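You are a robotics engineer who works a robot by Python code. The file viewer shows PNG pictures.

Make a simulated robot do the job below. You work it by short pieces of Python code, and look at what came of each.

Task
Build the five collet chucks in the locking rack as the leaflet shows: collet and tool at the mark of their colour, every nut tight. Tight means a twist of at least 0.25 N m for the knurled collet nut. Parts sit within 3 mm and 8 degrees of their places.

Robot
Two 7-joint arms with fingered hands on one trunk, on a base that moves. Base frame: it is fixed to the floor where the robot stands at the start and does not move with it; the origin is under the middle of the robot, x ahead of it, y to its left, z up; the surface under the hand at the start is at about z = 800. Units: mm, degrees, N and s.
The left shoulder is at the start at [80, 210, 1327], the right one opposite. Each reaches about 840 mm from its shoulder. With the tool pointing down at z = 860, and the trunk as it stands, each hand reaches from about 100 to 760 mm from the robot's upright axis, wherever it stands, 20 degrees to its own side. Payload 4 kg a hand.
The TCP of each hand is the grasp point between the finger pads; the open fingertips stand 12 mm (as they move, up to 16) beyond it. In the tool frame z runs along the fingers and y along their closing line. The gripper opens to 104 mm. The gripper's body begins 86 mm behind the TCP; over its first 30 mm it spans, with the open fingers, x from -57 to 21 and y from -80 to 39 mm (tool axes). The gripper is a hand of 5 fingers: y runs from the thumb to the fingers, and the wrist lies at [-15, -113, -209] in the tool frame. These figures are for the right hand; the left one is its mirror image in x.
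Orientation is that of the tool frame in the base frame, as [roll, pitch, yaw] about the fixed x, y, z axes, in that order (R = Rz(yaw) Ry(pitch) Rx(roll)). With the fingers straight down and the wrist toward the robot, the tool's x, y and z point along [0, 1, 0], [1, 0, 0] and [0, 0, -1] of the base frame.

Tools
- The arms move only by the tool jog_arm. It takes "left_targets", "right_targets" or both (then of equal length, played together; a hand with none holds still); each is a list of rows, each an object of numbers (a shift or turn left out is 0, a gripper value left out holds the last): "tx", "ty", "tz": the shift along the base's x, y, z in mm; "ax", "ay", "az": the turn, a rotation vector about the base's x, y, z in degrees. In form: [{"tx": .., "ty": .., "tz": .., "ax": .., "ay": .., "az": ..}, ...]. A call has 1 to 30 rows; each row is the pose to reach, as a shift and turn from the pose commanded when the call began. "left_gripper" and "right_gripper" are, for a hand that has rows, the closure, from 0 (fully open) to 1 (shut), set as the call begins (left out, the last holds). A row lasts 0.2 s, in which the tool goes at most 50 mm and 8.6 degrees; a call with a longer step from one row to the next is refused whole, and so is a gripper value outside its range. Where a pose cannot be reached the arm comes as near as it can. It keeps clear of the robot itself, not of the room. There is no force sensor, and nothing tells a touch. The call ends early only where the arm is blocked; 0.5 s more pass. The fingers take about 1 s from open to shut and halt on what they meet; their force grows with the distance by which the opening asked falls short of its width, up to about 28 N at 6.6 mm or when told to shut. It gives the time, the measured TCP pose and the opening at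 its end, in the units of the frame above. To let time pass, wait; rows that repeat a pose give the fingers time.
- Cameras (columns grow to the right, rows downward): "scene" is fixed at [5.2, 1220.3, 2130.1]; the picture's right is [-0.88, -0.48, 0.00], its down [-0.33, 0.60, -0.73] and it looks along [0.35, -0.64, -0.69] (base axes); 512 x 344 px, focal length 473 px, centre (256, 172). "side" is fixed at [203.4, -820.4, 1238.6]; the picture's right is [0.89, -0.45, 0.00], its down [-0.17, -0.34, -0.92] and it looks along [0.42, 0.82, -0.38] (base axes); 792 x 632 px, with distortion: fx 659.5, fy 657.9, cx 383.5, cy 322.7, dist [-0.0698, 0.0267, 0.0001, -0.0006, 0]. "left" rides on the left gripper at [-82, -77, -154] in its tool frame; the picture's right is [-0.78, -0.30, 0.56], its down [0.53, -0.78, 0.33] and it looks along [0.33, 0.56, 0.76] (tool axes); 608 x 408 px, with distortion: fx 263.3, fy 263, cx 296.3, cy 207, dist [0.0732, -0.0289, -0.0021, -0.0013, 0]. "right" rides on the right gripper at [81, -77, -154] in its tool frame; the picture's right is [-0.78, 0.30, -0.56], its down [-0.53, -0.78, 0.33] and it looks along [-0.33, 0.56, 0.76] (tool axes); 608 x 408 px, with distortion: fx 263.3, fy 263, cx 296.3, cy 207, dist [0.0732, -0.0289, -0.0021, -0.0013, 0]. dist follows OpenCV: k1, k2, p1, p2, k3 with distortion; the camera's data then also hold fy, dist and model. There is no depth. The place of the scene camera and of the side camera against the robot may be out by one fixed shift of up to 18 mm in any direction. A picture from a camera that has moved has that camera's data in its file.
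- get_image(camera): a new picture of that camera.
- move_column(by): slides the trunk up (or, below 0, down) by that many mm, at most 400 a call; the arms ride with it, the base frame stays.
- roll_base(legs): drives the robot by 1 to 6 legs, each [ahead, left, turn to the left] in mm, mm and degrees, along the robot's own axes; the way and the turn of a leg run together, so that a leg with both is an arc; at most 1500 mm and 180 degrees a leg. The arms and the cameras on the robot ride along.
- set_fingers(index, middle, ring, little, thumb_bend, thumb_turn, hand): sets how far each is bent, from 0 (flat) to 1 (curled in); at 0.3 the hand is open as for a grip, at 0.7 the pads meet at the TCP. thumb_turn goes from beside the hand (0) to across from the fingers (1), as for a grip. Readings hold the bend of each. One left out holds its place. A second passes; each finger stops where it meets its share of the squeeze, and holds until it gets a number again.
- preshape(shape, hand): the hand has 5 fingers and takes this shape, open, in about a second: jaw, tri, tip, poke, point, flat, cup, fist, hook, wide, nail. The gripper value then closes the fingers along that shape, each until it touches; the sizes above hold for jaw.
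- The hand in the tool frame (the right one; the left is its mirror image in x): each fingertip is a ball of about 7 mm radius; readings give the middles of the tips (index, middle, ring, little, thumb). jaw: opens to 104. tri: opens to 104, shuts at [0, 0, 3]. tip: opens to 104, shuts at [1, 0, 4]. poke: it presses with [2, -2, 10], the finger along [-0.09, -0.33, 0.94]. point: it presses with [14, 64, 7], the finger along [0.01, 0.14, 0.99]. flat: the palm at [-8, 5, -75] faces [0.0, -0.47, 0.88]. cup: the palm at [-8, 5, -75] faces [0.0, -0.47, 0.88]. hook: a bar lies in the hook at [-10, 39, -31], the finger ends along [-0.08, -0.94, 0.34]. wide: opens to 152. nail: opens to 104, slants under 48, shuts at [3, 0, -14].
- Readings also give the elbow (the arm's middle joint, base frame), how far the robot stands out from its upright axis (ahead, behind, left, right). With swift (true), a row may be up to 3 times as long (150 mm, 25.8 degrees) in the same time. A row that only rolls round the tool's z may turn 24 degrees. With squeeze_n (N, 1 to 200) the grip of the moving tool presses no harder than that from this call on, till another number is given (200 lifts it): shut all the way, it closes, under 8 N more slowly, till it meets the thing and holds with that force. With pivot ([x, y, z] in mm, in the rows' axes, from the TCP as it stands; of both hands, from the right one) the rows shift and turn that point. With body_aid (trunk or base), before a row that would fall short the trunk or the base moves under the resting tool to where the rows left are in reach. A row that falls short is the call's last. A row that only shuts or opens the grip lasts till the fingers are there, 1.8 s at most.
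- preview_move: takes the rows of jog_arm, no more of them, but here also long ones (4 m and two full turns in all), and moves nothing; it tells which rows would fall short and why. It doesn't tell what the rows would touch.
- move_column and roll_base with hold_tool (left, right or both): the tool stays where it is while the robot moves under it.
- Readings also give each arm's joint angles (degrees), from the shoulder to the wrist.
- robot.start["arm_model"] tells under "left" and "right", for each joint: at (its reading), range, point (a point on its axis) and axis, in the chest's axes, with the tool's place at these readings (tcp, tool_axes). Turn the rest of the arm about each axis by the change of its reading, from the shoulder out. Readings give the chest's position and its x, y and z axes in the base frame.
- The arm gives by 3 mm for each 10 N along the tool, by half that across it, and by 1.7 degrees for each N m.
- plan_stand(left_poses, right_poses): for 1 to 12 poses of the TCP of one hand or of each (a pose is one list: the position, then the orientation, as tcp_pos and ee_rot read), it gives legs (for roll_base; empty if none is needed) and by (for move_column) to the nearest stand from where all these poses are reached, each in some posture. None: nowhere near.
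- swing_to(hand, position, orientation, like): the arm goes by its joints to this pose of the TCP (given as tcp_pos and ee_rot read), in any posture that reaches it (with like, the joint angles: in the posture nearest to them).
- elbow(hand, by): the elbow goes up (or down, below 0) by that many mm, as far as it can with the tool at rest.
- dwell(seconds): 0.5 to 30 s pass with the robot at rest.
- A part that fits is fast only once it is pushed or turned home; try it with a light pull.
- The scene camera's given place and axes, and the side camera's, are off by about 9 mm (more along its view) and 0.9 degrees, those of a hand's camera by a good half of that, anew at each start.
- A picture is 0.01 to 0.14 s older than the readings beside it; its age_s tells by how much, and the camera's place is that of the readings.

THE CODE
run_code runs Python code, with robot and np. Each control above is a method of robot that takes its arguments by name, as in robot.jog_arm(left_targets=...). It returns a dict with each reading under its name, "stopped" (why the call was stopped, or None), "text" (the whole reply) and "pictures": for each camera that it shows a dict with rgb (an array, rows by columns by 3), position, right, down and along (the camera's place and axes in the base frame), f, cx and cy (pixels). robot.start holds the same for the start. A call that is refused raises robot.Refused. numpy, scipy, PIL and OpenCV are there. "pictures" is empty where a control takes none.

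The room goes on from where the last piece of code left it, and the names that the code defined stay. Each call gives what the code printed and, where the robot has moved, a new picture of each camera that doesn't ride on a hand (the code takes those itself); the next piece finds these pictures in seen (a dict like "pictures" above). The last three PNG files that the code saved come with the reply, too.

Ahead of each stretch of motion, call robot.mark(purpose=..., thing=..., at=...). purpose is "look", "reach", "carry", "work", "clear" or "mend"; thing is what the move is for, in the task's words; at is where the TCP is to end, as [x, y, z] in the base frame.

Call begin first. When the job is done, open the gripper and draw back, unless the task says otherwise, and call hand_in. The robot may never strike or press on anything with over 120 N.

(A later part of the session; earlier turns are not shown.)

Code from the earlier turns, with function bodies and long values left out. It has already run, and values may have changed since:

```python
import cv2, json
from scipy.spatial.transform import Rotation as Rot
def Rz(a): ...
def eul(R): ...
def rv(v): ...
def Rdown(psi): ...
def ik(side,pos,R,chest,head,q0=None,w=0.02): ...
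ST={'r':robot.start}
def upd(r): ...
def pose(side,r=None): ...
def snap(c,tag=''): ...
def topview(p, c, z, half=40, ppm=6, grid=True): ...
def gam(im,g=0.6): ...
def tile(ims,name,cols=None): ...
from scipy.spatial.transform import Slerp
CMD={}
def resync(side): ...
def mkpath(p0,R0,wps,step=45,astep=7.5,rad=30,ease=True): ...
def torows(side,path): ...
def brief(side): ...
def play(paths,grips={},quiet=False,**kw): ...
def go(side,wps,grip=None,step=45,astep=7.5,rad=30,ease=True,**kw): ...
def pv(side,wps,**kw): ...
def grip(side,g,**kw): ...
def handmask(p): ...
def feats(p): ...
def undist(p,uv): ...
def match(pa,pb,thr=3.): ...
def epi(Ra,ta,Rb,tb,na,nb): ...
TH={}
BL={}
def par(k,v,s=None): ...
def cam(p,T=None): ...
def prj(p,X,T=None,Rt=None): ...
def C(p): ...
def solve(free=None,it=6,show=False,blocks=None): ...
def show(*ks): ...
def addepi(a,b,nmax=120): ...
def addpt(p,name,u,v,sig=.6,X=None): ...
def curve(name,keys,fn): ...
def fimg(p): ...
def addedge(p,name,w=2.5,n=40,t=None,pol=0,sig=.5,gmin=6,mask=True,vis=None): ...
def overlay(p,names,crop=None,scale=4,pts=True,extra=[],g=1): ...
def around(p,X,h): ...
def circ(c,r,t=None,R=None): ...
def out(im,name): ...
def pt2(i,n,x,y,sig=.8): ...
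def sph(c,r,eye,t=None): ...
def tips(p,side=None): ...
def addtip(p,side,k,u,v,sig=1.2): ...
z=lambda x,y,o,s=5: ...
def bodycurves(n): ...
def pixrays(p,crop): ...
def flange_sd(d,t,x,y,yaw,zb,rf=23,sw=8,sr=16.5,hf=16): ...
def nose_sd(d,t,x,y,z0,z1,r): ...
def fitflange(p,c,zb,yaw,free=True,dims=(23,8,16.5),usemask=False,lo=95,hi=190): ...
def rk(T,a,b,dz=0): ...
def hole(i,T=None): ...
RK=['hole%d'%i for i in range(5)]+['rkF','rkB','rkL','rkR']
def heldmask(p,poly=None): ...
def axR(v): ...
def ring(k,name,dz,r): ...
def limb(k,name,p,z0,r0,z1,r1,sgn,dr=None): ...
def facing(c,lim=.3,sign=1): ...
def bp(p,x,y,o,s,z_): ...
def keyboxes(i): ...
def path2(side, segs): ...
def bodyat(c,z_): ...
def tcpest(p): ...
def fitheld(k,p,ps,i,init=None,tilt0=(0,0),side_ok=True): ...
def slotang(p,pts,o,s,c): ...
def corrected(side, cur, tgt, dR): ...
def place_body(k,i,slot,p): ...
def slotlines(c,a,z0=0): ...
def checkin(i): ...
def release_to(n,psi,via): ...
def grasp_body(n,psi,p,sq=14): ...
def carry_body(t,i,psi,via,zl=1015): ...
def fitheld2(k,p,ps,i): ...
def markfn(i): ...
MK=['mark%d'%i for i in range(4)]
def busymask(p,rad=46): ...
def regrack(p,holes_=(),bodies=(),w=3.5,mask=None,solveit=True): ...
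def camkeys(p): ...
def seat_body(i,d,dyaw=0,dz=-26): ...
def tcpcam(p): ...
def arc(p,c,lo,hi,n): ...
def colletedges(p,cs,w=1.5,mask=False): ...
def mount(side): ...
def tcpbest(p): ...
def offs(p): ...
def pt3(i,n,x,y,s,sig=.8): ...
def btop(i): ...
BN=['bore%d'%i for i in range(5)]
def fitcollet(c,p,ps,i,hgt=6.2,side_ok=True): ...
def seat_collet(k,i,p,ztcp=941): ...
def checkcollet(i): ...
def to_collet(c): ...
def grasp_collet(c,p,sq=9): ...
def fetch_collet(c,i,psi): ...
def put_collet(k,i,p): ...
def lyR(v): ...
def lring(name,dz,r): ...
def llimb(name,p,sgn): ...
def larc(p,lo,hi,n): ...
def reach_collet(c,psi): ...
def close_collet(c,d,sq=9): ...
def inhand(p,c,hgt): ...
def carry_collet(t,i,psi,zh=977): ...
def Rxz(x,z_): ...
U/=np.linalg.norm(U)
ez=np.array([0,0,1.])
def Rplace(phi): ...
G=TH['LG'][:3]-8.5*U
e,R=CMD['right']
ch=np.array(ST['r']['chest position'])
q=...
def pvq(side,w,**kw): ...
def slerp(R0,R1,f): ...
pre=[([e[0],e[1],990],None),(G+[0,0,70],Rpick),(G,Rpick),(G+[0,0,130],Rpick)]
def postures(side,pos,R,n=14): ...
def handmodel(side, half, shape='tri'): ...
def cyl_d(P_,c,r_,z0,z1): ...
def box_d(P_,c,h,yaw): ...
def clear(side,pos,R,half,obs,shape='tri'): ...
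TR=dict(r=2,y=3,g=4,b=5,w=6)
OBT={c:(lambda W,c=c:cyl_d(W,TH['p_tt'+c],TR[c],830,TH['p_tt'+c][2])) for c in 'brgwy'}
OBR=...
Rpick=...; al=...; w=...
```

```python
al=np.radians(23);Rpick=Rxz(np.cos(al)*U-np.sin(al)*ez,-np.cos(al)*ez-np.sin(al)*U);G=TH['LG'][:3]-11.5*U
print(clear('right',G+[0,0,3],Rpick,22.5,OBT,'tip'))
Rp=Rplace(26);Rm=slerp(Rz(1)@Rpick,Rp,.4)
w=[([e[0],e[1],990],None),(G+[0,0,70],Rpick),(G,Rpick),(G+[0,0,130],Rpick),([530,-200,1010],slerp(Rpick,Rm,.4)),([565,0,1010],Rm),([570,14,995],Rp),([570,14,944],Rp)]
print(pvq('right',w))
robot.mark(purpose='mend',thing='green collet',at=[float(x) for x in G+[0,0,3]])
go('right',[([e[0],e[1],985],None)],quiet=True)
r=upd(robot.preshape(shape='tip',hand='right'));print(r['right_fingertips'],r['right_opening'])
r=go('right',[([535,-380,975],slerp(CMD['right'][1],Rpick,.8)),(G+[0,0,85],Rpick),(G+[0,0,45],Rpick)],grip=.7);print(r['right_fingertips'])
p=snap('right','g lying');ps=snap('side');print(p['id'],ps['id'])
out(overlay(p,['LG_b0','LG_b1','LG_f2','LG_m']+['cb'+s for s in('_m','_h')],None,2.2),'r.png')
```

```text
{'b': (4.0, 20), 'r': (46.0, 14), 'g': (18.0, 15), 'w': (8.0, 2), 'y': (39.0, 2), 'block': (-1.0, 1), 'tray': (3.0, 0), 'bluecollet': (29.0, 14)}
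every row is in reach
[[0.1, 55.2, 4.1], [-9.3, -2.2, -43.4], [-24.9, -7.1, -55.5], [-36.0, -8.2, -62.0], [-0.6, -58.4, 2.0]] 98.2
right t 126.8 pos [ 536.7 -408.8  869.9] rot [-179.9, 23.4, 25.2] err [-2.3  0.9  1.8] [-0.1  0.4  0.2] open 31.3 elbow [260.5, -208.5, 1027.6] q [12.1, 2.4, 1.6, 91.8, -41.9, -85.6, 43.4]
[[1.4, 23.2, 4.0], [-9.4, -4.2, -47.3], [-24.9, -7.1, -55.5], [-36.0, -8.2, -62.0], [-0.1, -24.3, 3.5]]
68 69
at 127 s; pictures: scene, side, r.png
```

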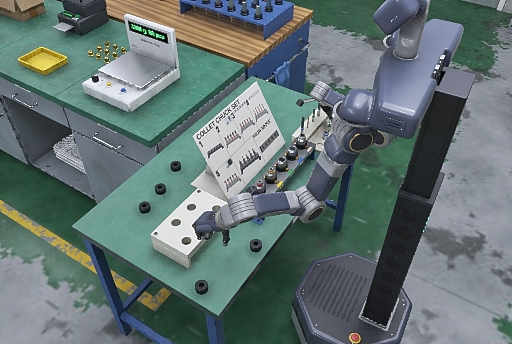

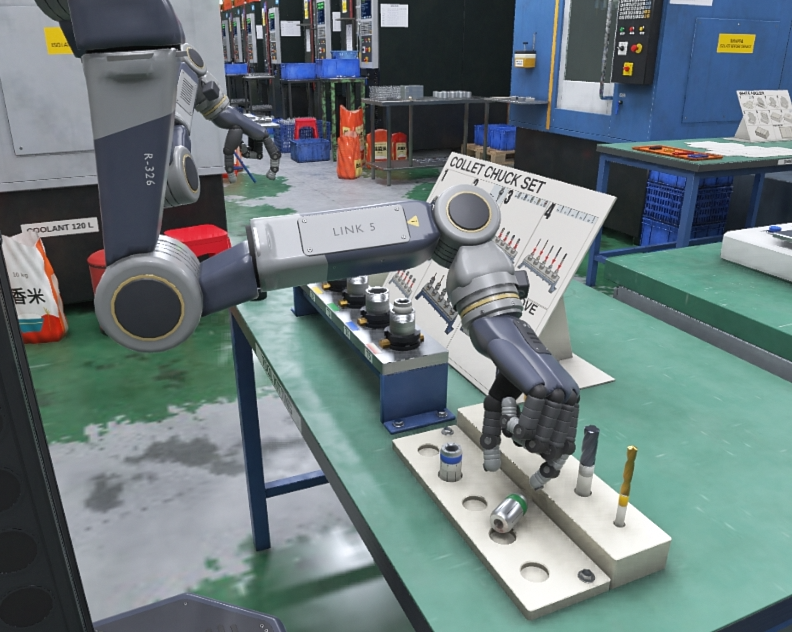

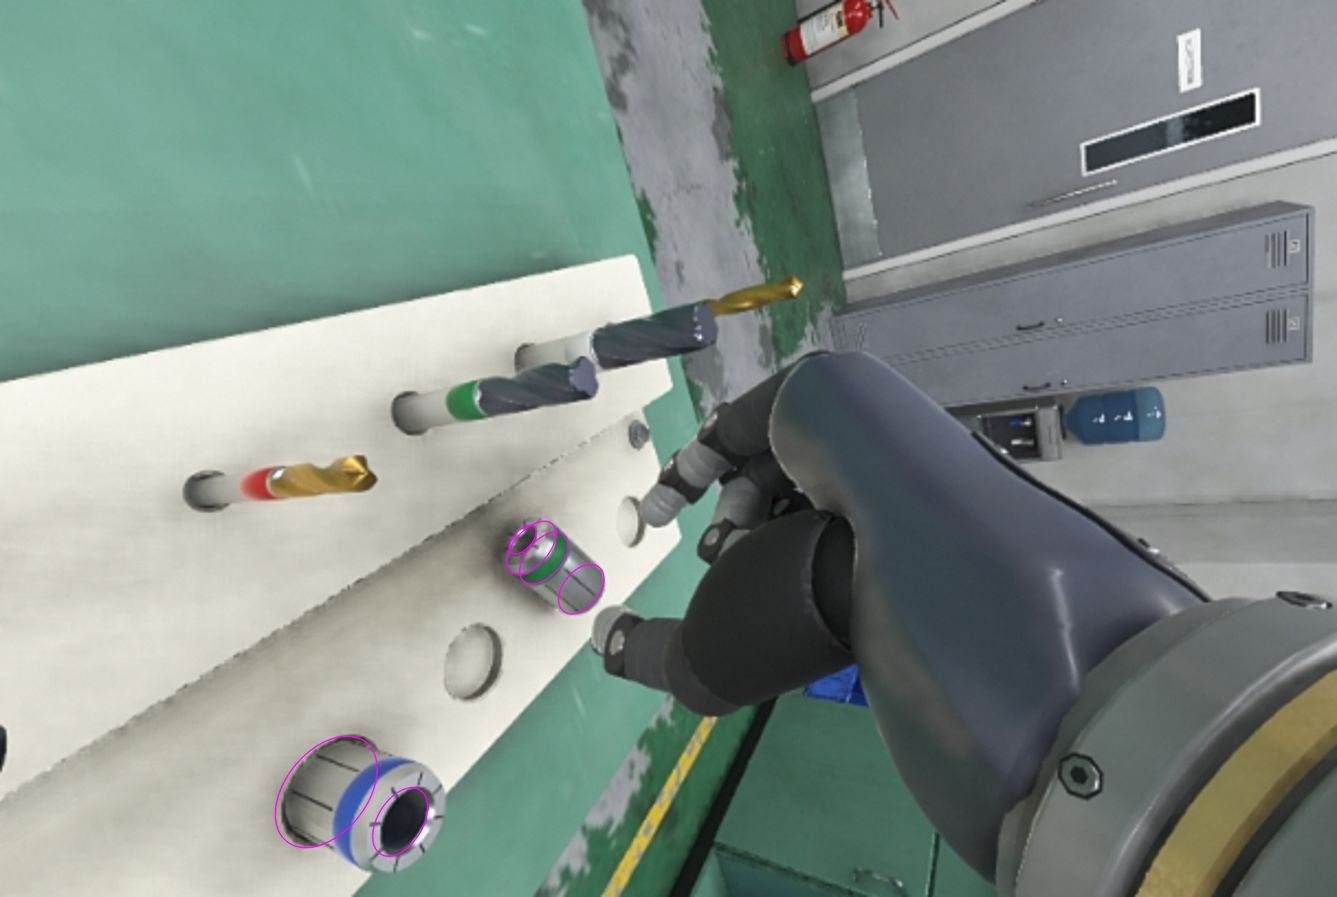

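```python
for rep in range(3):
    w_=3.5 if rep==0 else 1.5
    colletedges(p,['b'],w=w_)
    addedge(p,'cw_h',w=w_,n=24,mask=False,pol=-1,gmin=10)
    solve(free=['pp68'])
llimb('LG_r1',p,1);llimb('LG_r2',p,-1)
for rep in range(3):
    w_=2.5 if rep==0 else 1.5
    addedge(p,'LG_b1',w=w_,t=larc(p,-.2,.2,12),mask=False);addedge(p,'LG_b0',w=w_,t=larc(p,-.2,.2,12),mask=False);addedge(p,'LG_m',w=w_,n=12,mask=False);addedge(p,'LG_r1',w=w_,n=12,mask=False);addedge(p,'LG_r2',w=w_,n=12,mask=False)
    solve(free=['LG'])
show('pp68','LG');print(tcpcam(p)[0],offs(p))
pc=snap('scene')
tc,Rc=tcpcam(p);H=handmodel('right',24,'tip');W=H[:,:3]@Rc.T+tc
tile([overlay(p,['LG_b0','LG_b1','LG_f2','LG_m','LG_r1','LG_r2','cw_h','cr_h','cg_h'],(195,215,315,325),7),overlay(pc,[],(280,80,350,150),11,extra=[sph(W[j],H[j,3],cam(pc)[1]) for j in range(len(H)) if H[j,4]>=20 and j%7 in(0,3,6)])],'a.png')
out(overlay(ps,[],(430,230,640,540),3.5,extra=[sph(W[j],H[j,3],cam(ps)[1]) for j in range(len(H)) if j%7 in(0,6)]),'b.png')
```

```text
pp68 [0.47, 0.72, -1.34, -0.01, 0.0, -0.02] +- [0.31, 0.21, 0.4, 0.05, 0.06, 0.06]
LG [549.76, -403.75, 822.78, 25.6, 0.35] +- [0.13, 0.14, 0.17, 0.29, 0.5]
[ 536.6 -409.6  869.1] [-2.4  0.3  1.2]
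at 127 s; pictures: a.png, b.png
```

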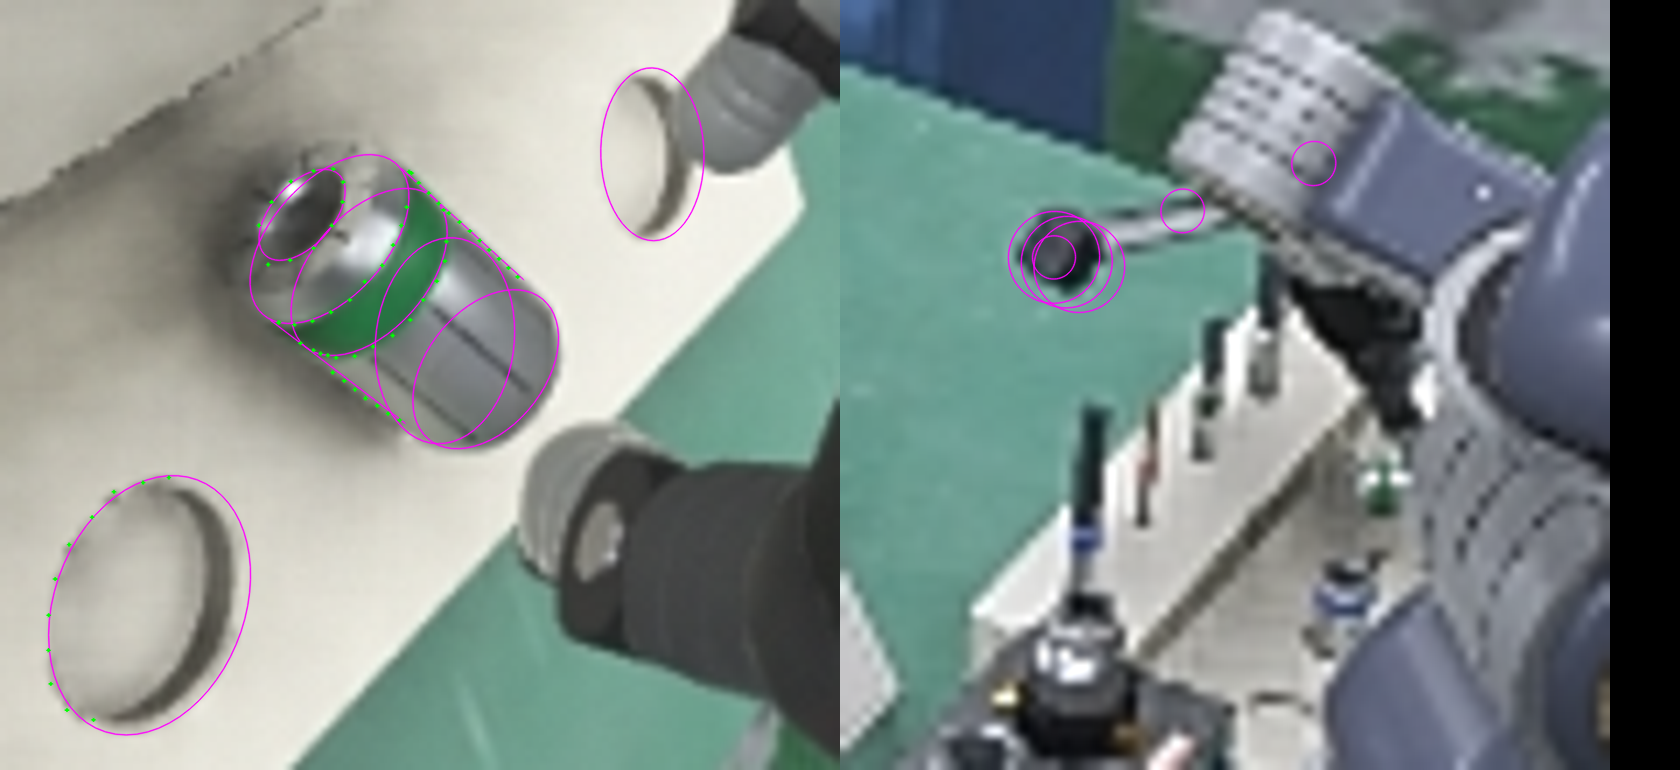

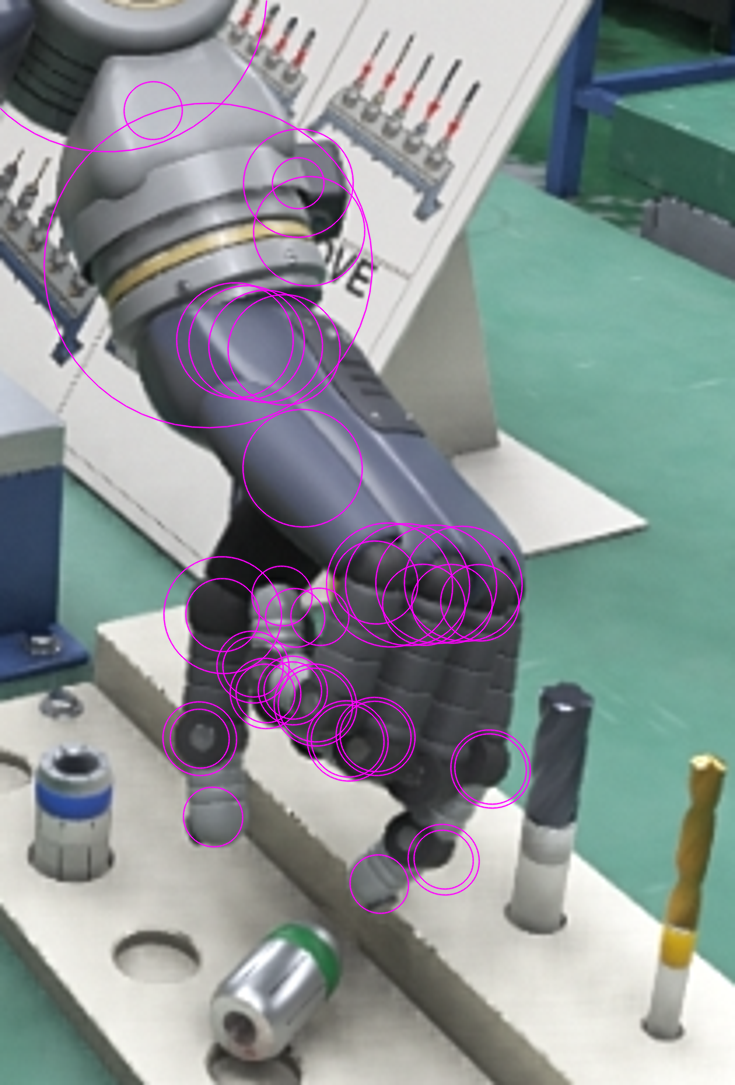

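```python
BL.pop(('e',68,'cw_h'),None)
U=lyR(TH['LG'])[:,2].copy();U[2]=0;U/=np.linalg.norm(U);Rpick=Rxz(np.cos(al)*U-np.sin(al)*ez,-np.cos(al)*ez-np.sin(al)*U)
G=TH['LG'][:3]-12*U;G[2]=823.0
tgt=G-Rpick@[.6,-.5,3.7];print(tgt,clear('right',tgt,Rpick,23.5,OBT,'tip'))
t=tgt-offs(p)
r=play({'right':[(t+[0,0,dz],Rpick) for dz in(32,20,10,4,0)]});print(r['right_fingertips'])
p=snap('right','g lying low');ps=snap('side');print(p['id'],ps['id'])
for rep in range(3):
    w_=3.5 if rep==0 else 1.5
    addedge(p,'LG_b1',w=w_,t=larc(p,-.2,.2,12),mask=False);addedge(p,'LG_b0',w=w_,t=larc(p,-.2,.2,12),mask=False);addedge(p,'LG_m',w=w_,n=12,mask=False)
    solve(free=['pp%d'%p['id']])
d=tgt-tcpbest(p);print(TH['pp%d'%p['id']],d,Rpick.T@d)
T=np.array(r['right_fingertips'])@tcpcam(p)[1].T+tcpcam(p)[0]
tile([overlay(p,['LG_b0','LG_b1','LG_f2','LG_m'],(230,195,350,315),6,g=.7,extra=[sph(T[j],7,cam(p)[1]) for j in(0,4)]),overlay(ps,['LG_b0','LG_b1','LG_f2'],(460,400,640,580),4)],'a.png')
```

```text
[ 540.  -409.   826.6] {'b': (4.0, 20), 'r': (45.0, 14), 'g': (17.0, 15), 'w': (7.0, 2), 'y': (39.0, 2), 'block': (-2.0, 1), 'tray': (3.0, 0), 'bluecollet': (29.0, 14)}
right t 128.3 pos [ 541.1 -408.7  827.1] rot [180.0, 23.4, 25.7] err [-1.2  0.6  1.7] [-0.2  0.4  0.1] open 31.3 elbow [260.5, -208.5, 1027.6] q [11.9, 2.4, 1.6, 83.8, -42.7, -79.4, 48.7]
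[[1.4, 23.2, 4.0], [-9.4, -4.2, -47.3], [-24.9, -7.1, -55.5], [-36.0, -8.2, -62.0], [-0.1, -24.3, 3.5]]
71 72
[ 0.2  0.1 -1.5  0.  -0.   0. ] [-1.2  0.1 -0.6] [-0.8 -0.6  0.9]
at 128 s; pictures: scene, side, a.png
```

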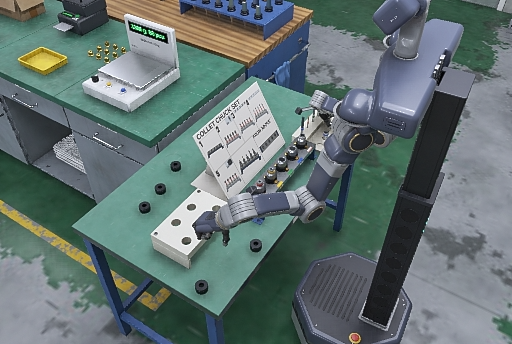

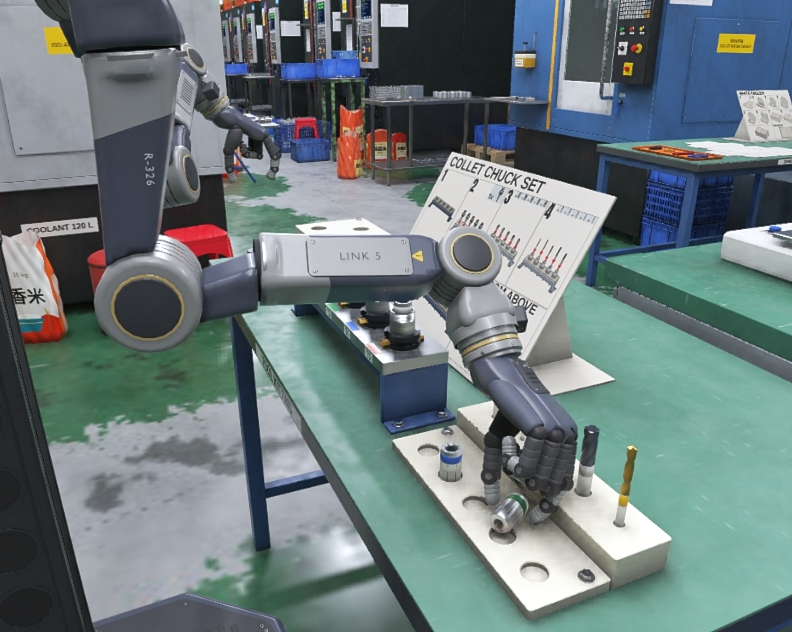

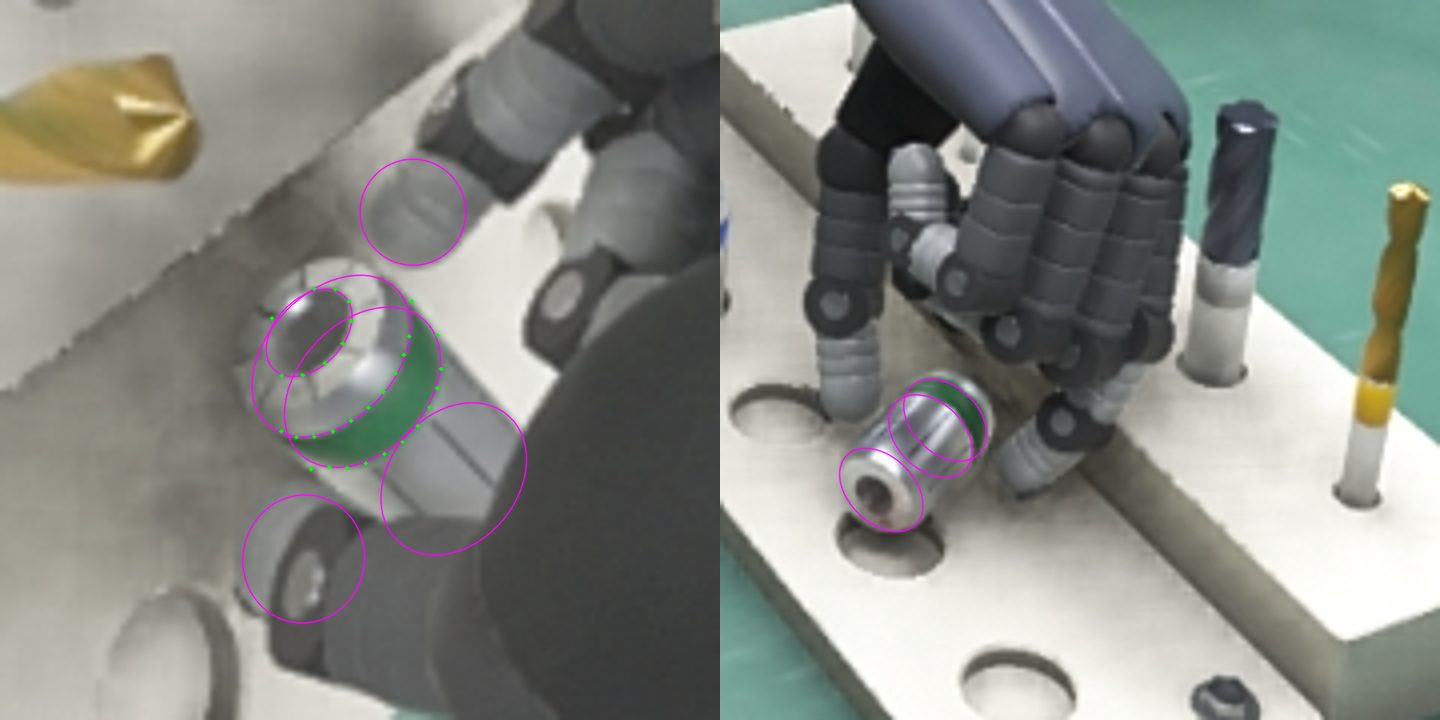

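```python
e,R=CMD['right'];e=e+[-.7,0,-.9]
r=play({'right':[(e,R)]},{'right':1.0},squeeze_n=7);print(r['right_fingertips'],r['right_bend'])
r=play({'right':[(e,R)]},{'right':1.0}) if r['right_opening']>24 else r;print(r['right_fingertips'])
p=snap('right','g pinch');ps=snap('side');print(p['id'],ps['id'])
T=np.array(r['right_fingertips'])@tcpcam(p)[1].T+tcpcam(p)[0]
tile([overlay(p,['LG_b0','LG_b1','LG_f2','LG_m'],(230,195,350,315),6,g=.7,extra=[sph(T[j],7,cam(p)[1]) for j in(0,4)]),overlay(ps,['LG_b0','LG_b1','LG_f2'],(460,400,640,580),4)],'a.png')
```

```text
right t 129.0 pos [ 540.6 -409.5  825.8] rot [-179.9, 23.4, 25.7] err [-1.  -0.2  1.3] [-0.1  0.4  0.1] open 21.6 elbow [260.5, -208.5, 1027.6] q [12.0, 2.3, 1.7, 83.6, -42.7, -79.1, 48.7]
[[0.3, 19.2, 4.9], [-9.4, -4.2, -47.3], [-24.9, -7.1, -55.5], [-36.0, -8.2, -62.0], [0.0, -16.7, 3.0]] [0.6, 0.93, 0.95, 0.96, 0.62, 1.0]
[[0.3, 19.2, 4.9], [-9.4, -4.2, -47.3], [-24.9, -7.1, -55.5], [-36.0, -8.2, -62.0], [0.0, -16.7, 3.0]]
73 74
at 129 s; pictures: scene, side, a.png
```

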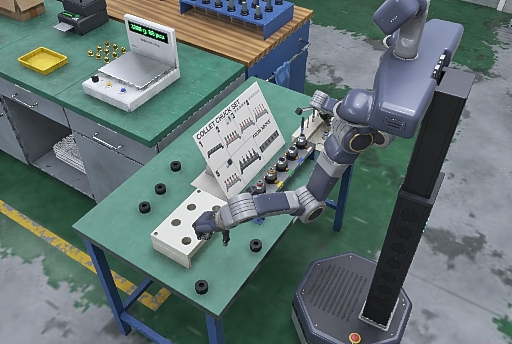

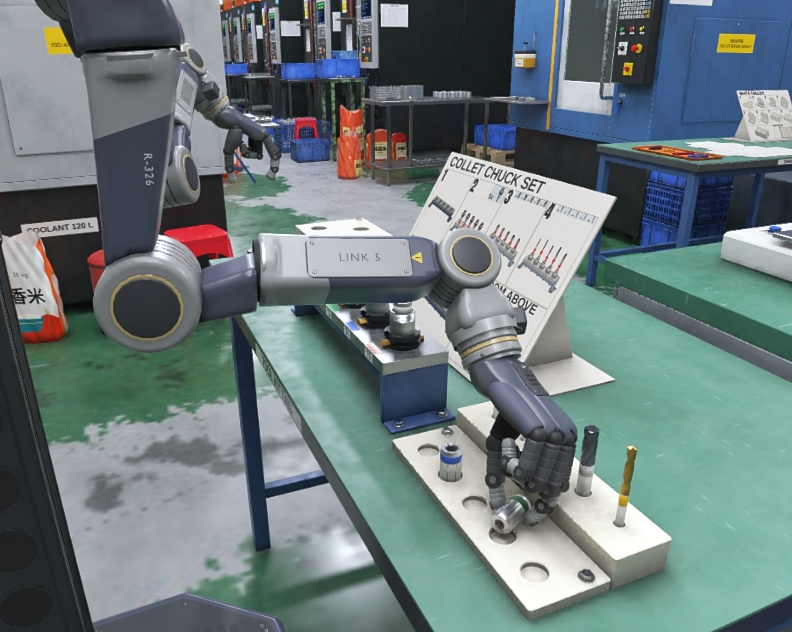

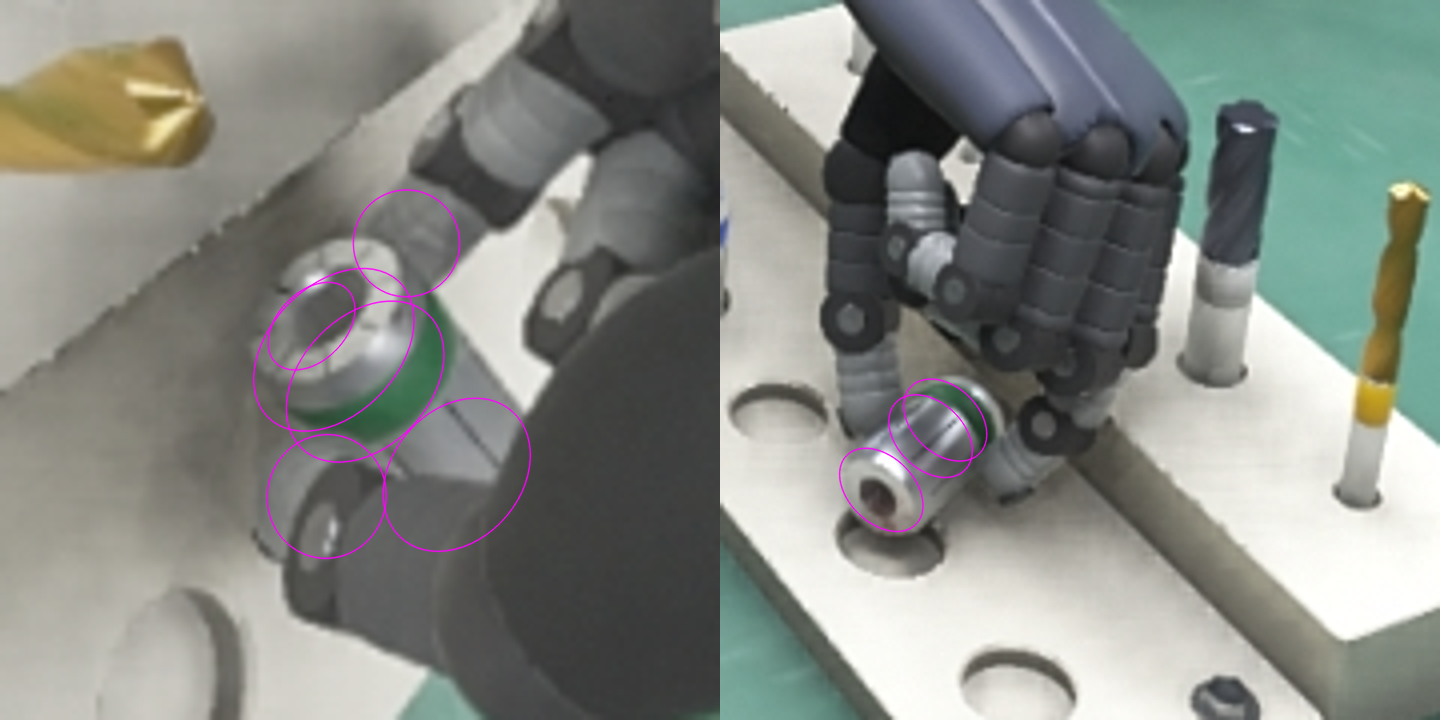

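```python
e,R=CMD['right']
r=play({'right':[(e+[0,0,dz],R) for dz in(2,6,12,20,30,40)]});print(r['right_fingertips'],r['right_bend'])
p=snap('right','g lifted');ps=snap('side');print(p['id'],ps['id'])
tile([overlay(p,[],(230,195,350,315),6,g=.7),overlay(ps,[],(460,380,640,560),4)],'a.png')
```

```text
right t 130.7 pos [ 539.6 -409.1  867.2] rot [-179.9, 23.4, 25.7] err [-2.   0.2  2.7] [-0.1  0.4  0.1] open 22.5 elbow [262.3, -207.2, 1031.1] q [11.9, 2.7, 1.7, 90.9, -41.9, -84.9, 43.6]
[[-0.5, 18.0, 2.8], [-8.6, -3.2, -59.1], [-24.6, -5.3, -64.4], [-36.4, -4.2, -71.4], [0.2, -15.6, 2.3]] [0.62, 1.0, 1.0, 1.0, 0.62, 1.0]
75 76
at 131 s; pictures: scene, side, a.png
```

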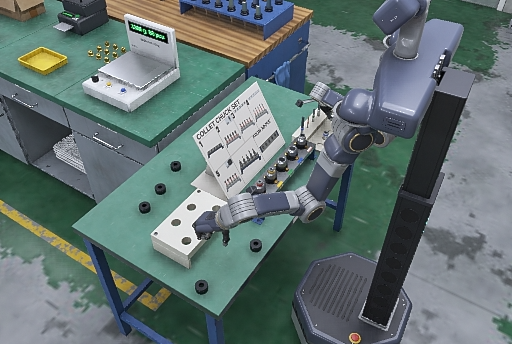

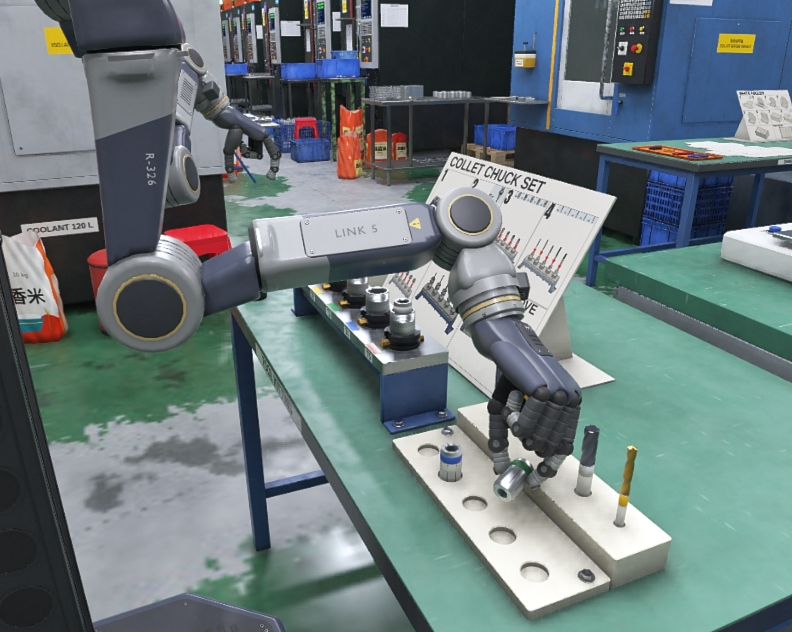

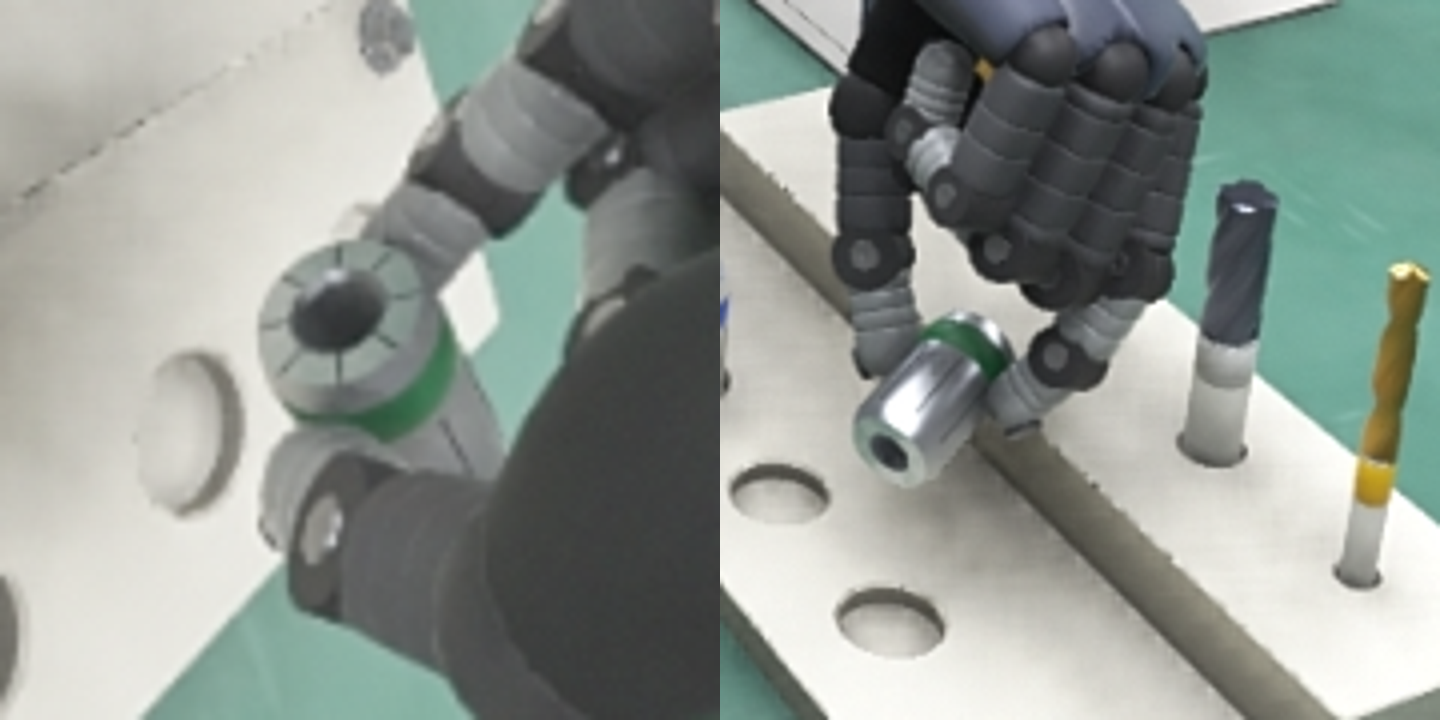

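```python
def fitfree(k,p,ps,top,u,c='g',side_ok=True,show_=True):
    u=np.array(u,float);u/=np.linalg.norm(u); a=np.cross([0,0,1.] if abs(u[2])<.9 else [0,1.,0],u);a/=np.linalg.norm(a); R0=np.c_[a,np.cross(u,a),u]
    TH.pop(k,None);par(k,[*top,0,0],[4,4,4,15,15]); FR=lambda v:R0@rv([v[3],v[4],0])
    def rg(name,dz,r): curve(name,[k],lambda T,t:circ(T[k][:3]+FR(T[k])@[0,0,dz],r,t,FR(T[k])))
    def lb(name,q,sgn,z0,z1):
        def fn(T,t):
            v=T[k];R=FR(v); e=R.T@(cam(q,T)[1]-v[:3]); rho=np.hypot(e[0],e[1]); ph=np.arctan2(e[1],e[0])+sgn*np.arccos(11.3/rho)
            return v[:3]+np.c_[11.3*np.cos(ph)+0*t,11.3*np.sin(ph)+0*t,z0+(z1-z0)*t]@R.T
        curve(name,[k],fn)
    def ac(q,lo,hi,n):
        e=FR(TH[k]).T@(cam(q)[1]-TH[k][:3]); return np.arctan2(e[1],e[0])/2/np.pi+np.linspace(lo,hi,n)
    rg(k+'m',0,TH['c'+c][2]);rg(k+'b0',-4.96,11.3);rg(k+'b1',-12.54,11.3);rg(k+'f',-40,8.3);rg(k+'f2',-35,11.3);lb(k+'s1',ps,1,-19,-33);lb(k+'s2',ps,-1,-19,-33)
    for w in(4,2.5,1.5,1.5):
        addedge(p,k+'m',w=w,n=16,pol=-1,mask=False)
        for s_ in('b0','b1'):
            addedge(p,k+s_,w=min(w,2),t=ac(p,-.12,.12,10),mask=False)
            if side_ok: addedge(ps,k+s_,w=min(w,2),t=ac(ps,-.13,.13,10))
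        if side_ok:
            for s_ in('s1','s2'): addedge(ps,k+s_,w=min(w,3),n=10)
        solve(free=[k])
    v=TH[k];uu=FR(v)[:,2];tc,Rc=tcpcam(p);print('top',v[:3],'axis',uu.round(3).tolist(),'elev',np.degrees(np.arcsin(uu[2])).round(1),'in tool',Rc.T@(v[:3]-tc),(Rc.T@uu).round(3).tolist(),'pitch in hand',np.degrees(np.arctan2(-(Rc.T@uu)[2],(Rc.T@uu)[0])).round(1))
    N=[k+s for s in('m','b0','b1','f','f2')];a=prj(ps,v[:3]-20*uu)[0];h=max(30,int(32*660/np.linalg.norm(v[:3]-cam(ps)[1])*1.4))
    tile([overlay(p,N,(230,200,350,320),7,g=.7),overlay(ps,N+[k+'s1',k+'s2'],(a[0]-h,a[1]-h,a[0]+h,a[1]+h),420/h,g=.8)],'a.png')
    for kk in [kk for kk in BL if kk[0]=='e' and kk[2].startswith(k)]: BL.pop(kk)
    return v[:3].copy(),uu
tc,Rc=tcpcam(p);u0=np.cos(np.radians(15))*U+np.sin(np.radians(15))*ez
top,uu=fitfree('F1',p,ps,tc+Rc@[0,1,3]+12*u0,u0)
```

```text
top [ 550.5 -405.6  866.5] axis [0.893, 0.389, 0.226] elev 13.0 in tool [10.5  0.9 -4.2] [0.804, 0.035, -0.593] pitch in hand 36.4
at 131 s; pictures: a.png
```

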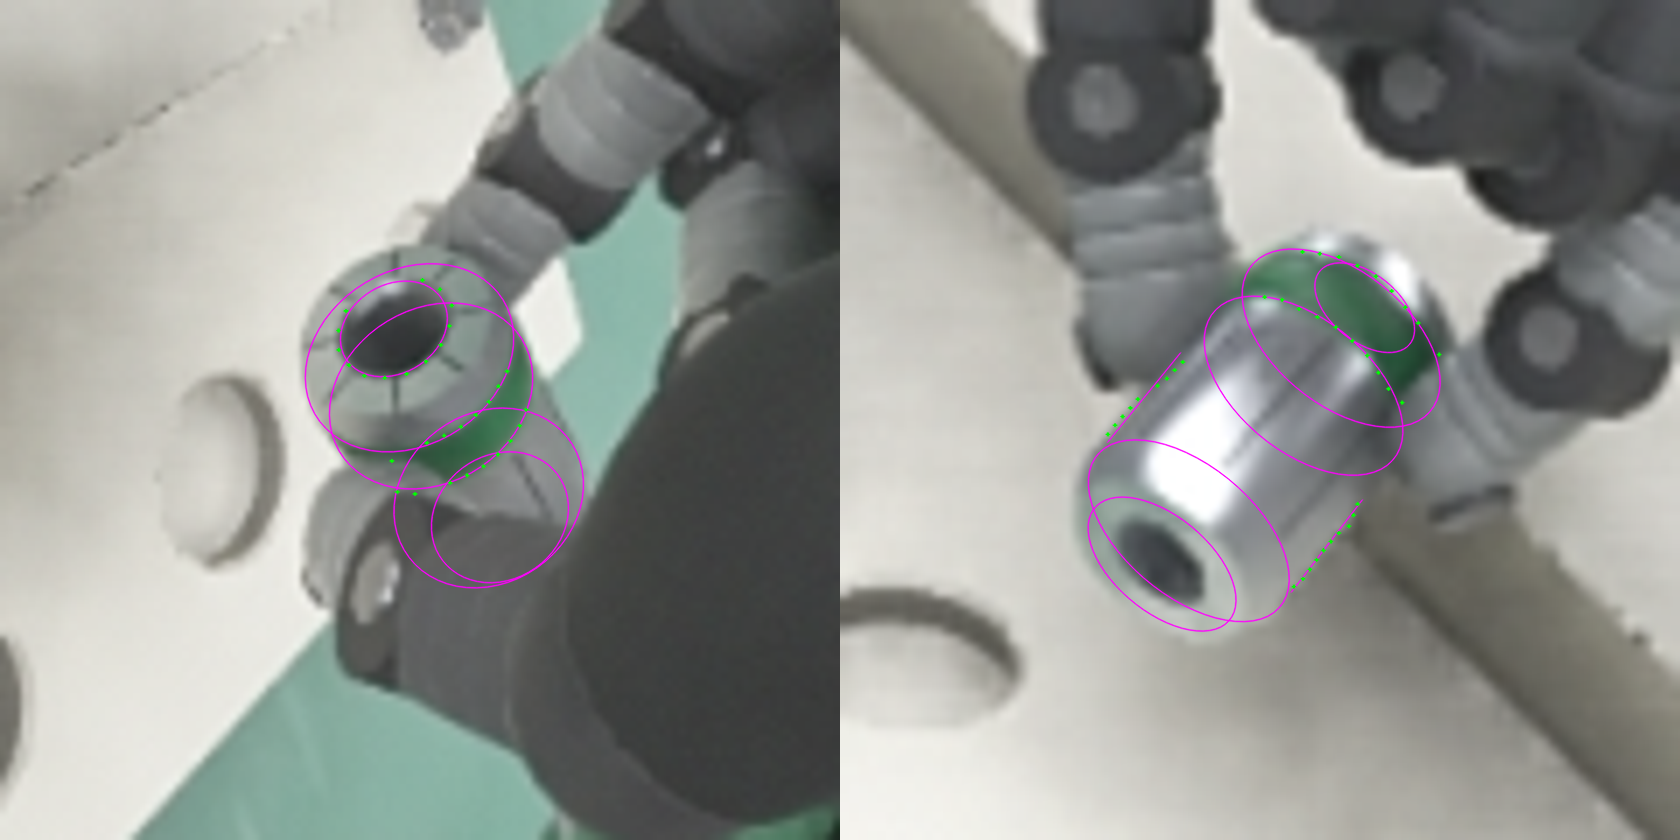

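```python
p=snap('right');ps=snap('side')
top,uu=fitfree('F2',p,ps,top,uu)
ut=tcpcam(p)[1].T@uu; al=np.arctan2(-ut[2],ut[0])+np.radians(4); print(np.degrees(al))
e,R=CMD['right'];Rp=Rplace(24);Rm=slerp(R,Rp,.55)
w=[(e+[-5,0,95],R),([530,-200,1005],slerp(R,Rp,.2)),([562,-20,1005],Rm),([569,14,996],Rp),([569,14,985],Rp)]
print(pvq('right',w+[([570,14,945],Rp)]))
if 'every row' in pvq('right',w) and ST['r']['right_opening']>18:
    robot.mark(purpose='mend',thing='green collet',at=[570,14,947])
    r=go('right',w,step=35,astep=6);print(r['right_fingertips'])
    p=snap('right','g upright');ps=snap('side');print(p['id'],ps['id'])
    out(overlay(p,RK+MK+BN,None,2.2),'r.png')
```

```text
top [ 550.5 -405.6  866.5] axis [0.893, 0.389, 0.227] elev 13.1 in tool [10.5  0.9 -4.2] [0.803, 0.036, -0.595] pitch in hand 36.5
40.531373579737924
every row is in reach
right t 137.0 pos [568.5  12.9 986.7] rot [-179.8, -49.3, 24.0] err [-0.5 -1.1  1.7] [0.1 0.2 0.2] open 22.5 elbow [256.4, -220.7, 1028.5] q [-99.1, 1.6, 31.0, 101.5, -59.8, -95.4, 141.1]
[[-0.5, 18.0, 2.8], [-8.7, -1.9, -58.8], [-25.8, -4.7, -65.3], [-36.4, -4.2, -71.4], [0.2, -15.6, 2.3]]
79 80
at 137 s; pictures: scene, side, a.png, r.png
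```

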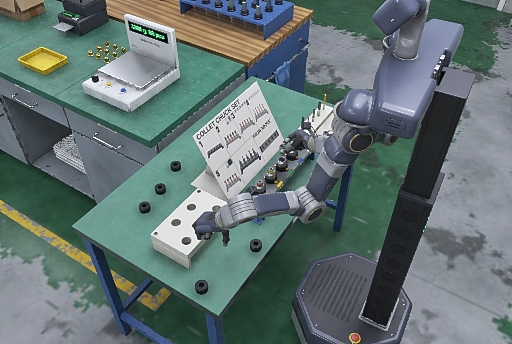

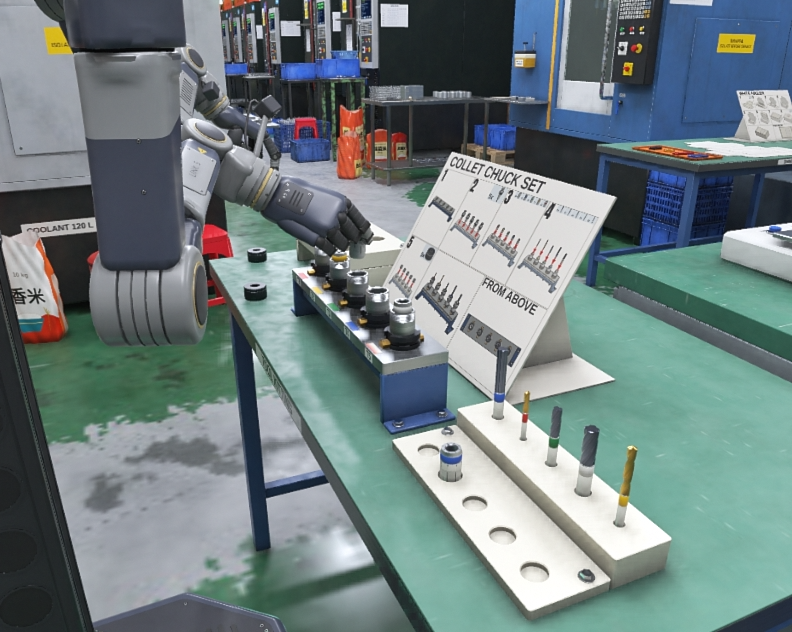

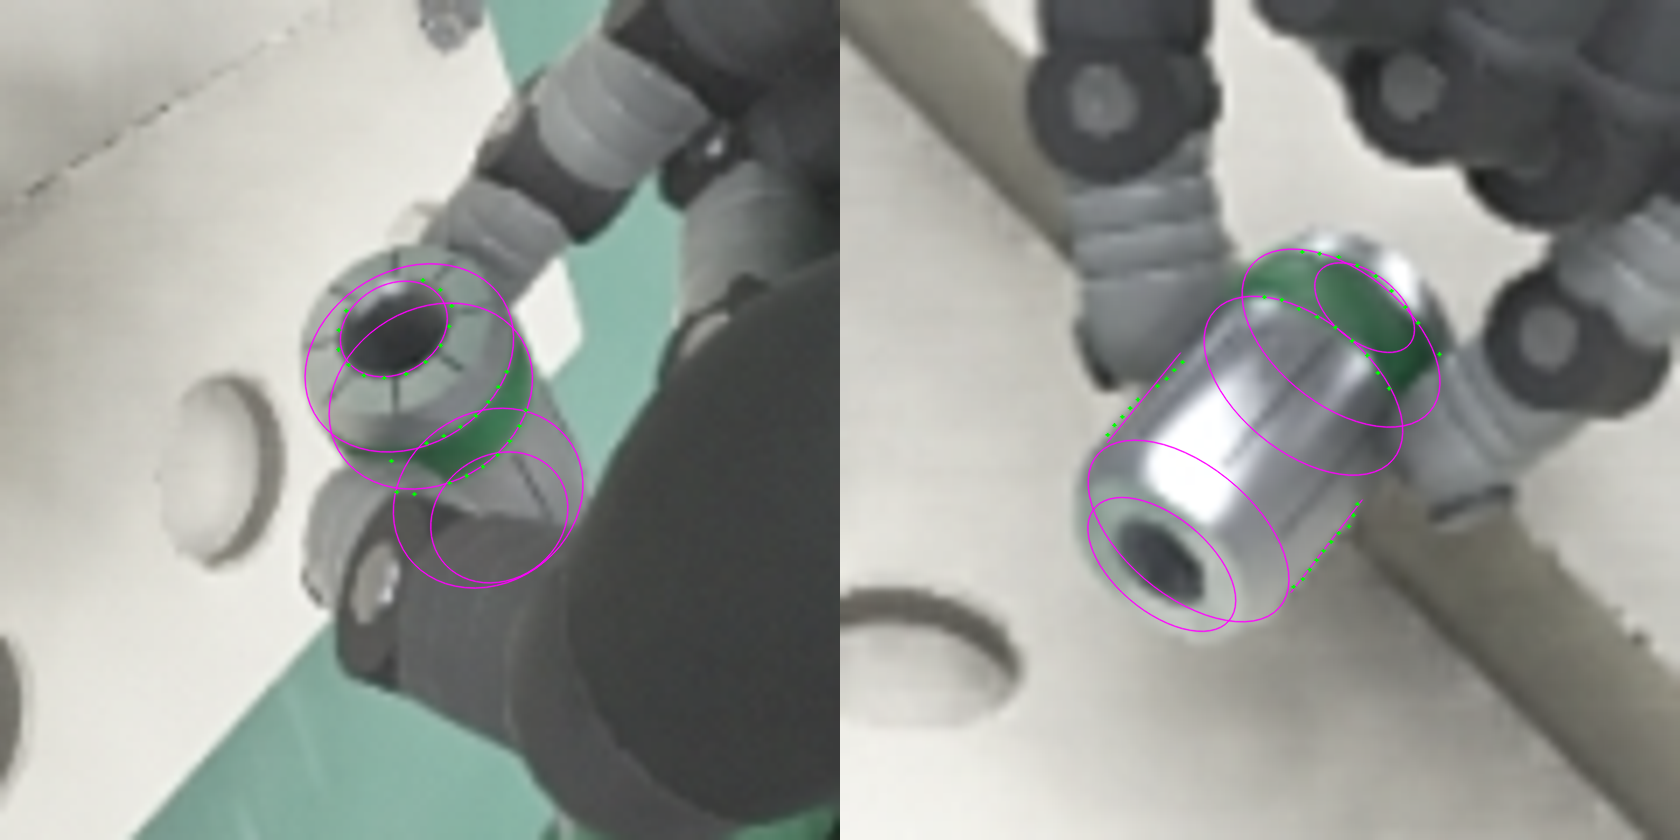

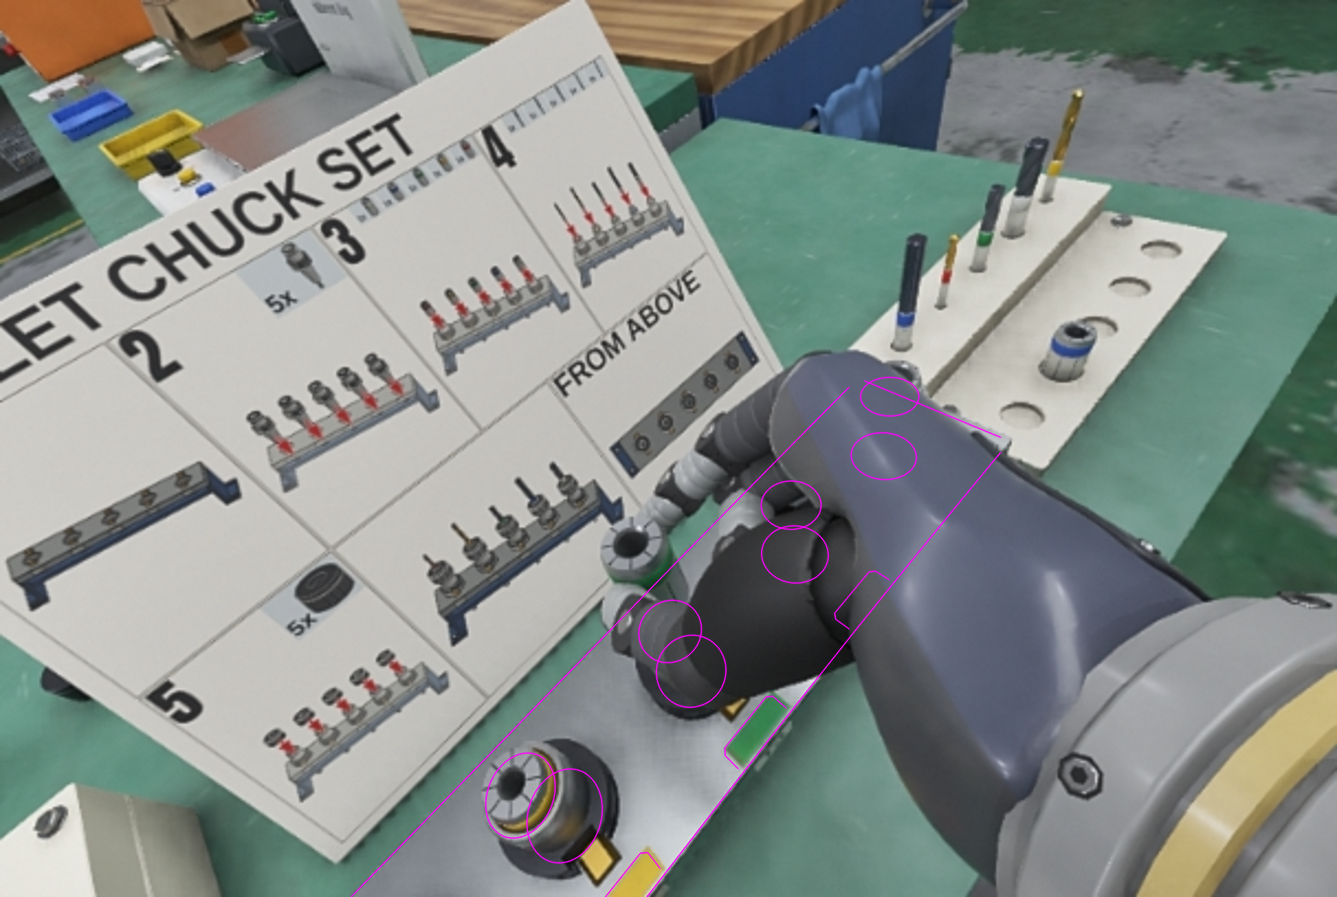

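```python
m=handmask(p);cv2.circle(m,(315,280),46,0,-1)
regrack(p,w=3,mask=m)
tc,Rc=tcpcam(p)
top,uu=fitfree('F3',p,ps,tc+Rc@[10,.9,-4.7],Rc@[np.cos(np.radians(39)),.035,-np.sin(np.radians(39))])
print('foot',top-40*uu,'bore',btop(2),'tcp',tc,offs(p))
```

```text
reg 79 [0, 11, 0, 0, 6, 0, 0] [0.56, 1.19, 0.14, 0.03, -0.02, 0.01] [0.33, 0.33, 0.77, 0.06, 0.06, 0.06]
top [572.1  13.8 997. ] axis [0.01, -0.106, 0.994] elev 83.9 in tool [ 9.2  1.4 -2.6] [0.732, 0.099, -0.675] pitch in hand 42.7
foot [571.7  18.1 957.2] bore [570.3  14.5 931.5] tcp [567.8  13.5 988.3] [-1.  -0.7  2.8]
at 137 s; pictures: a.png
```

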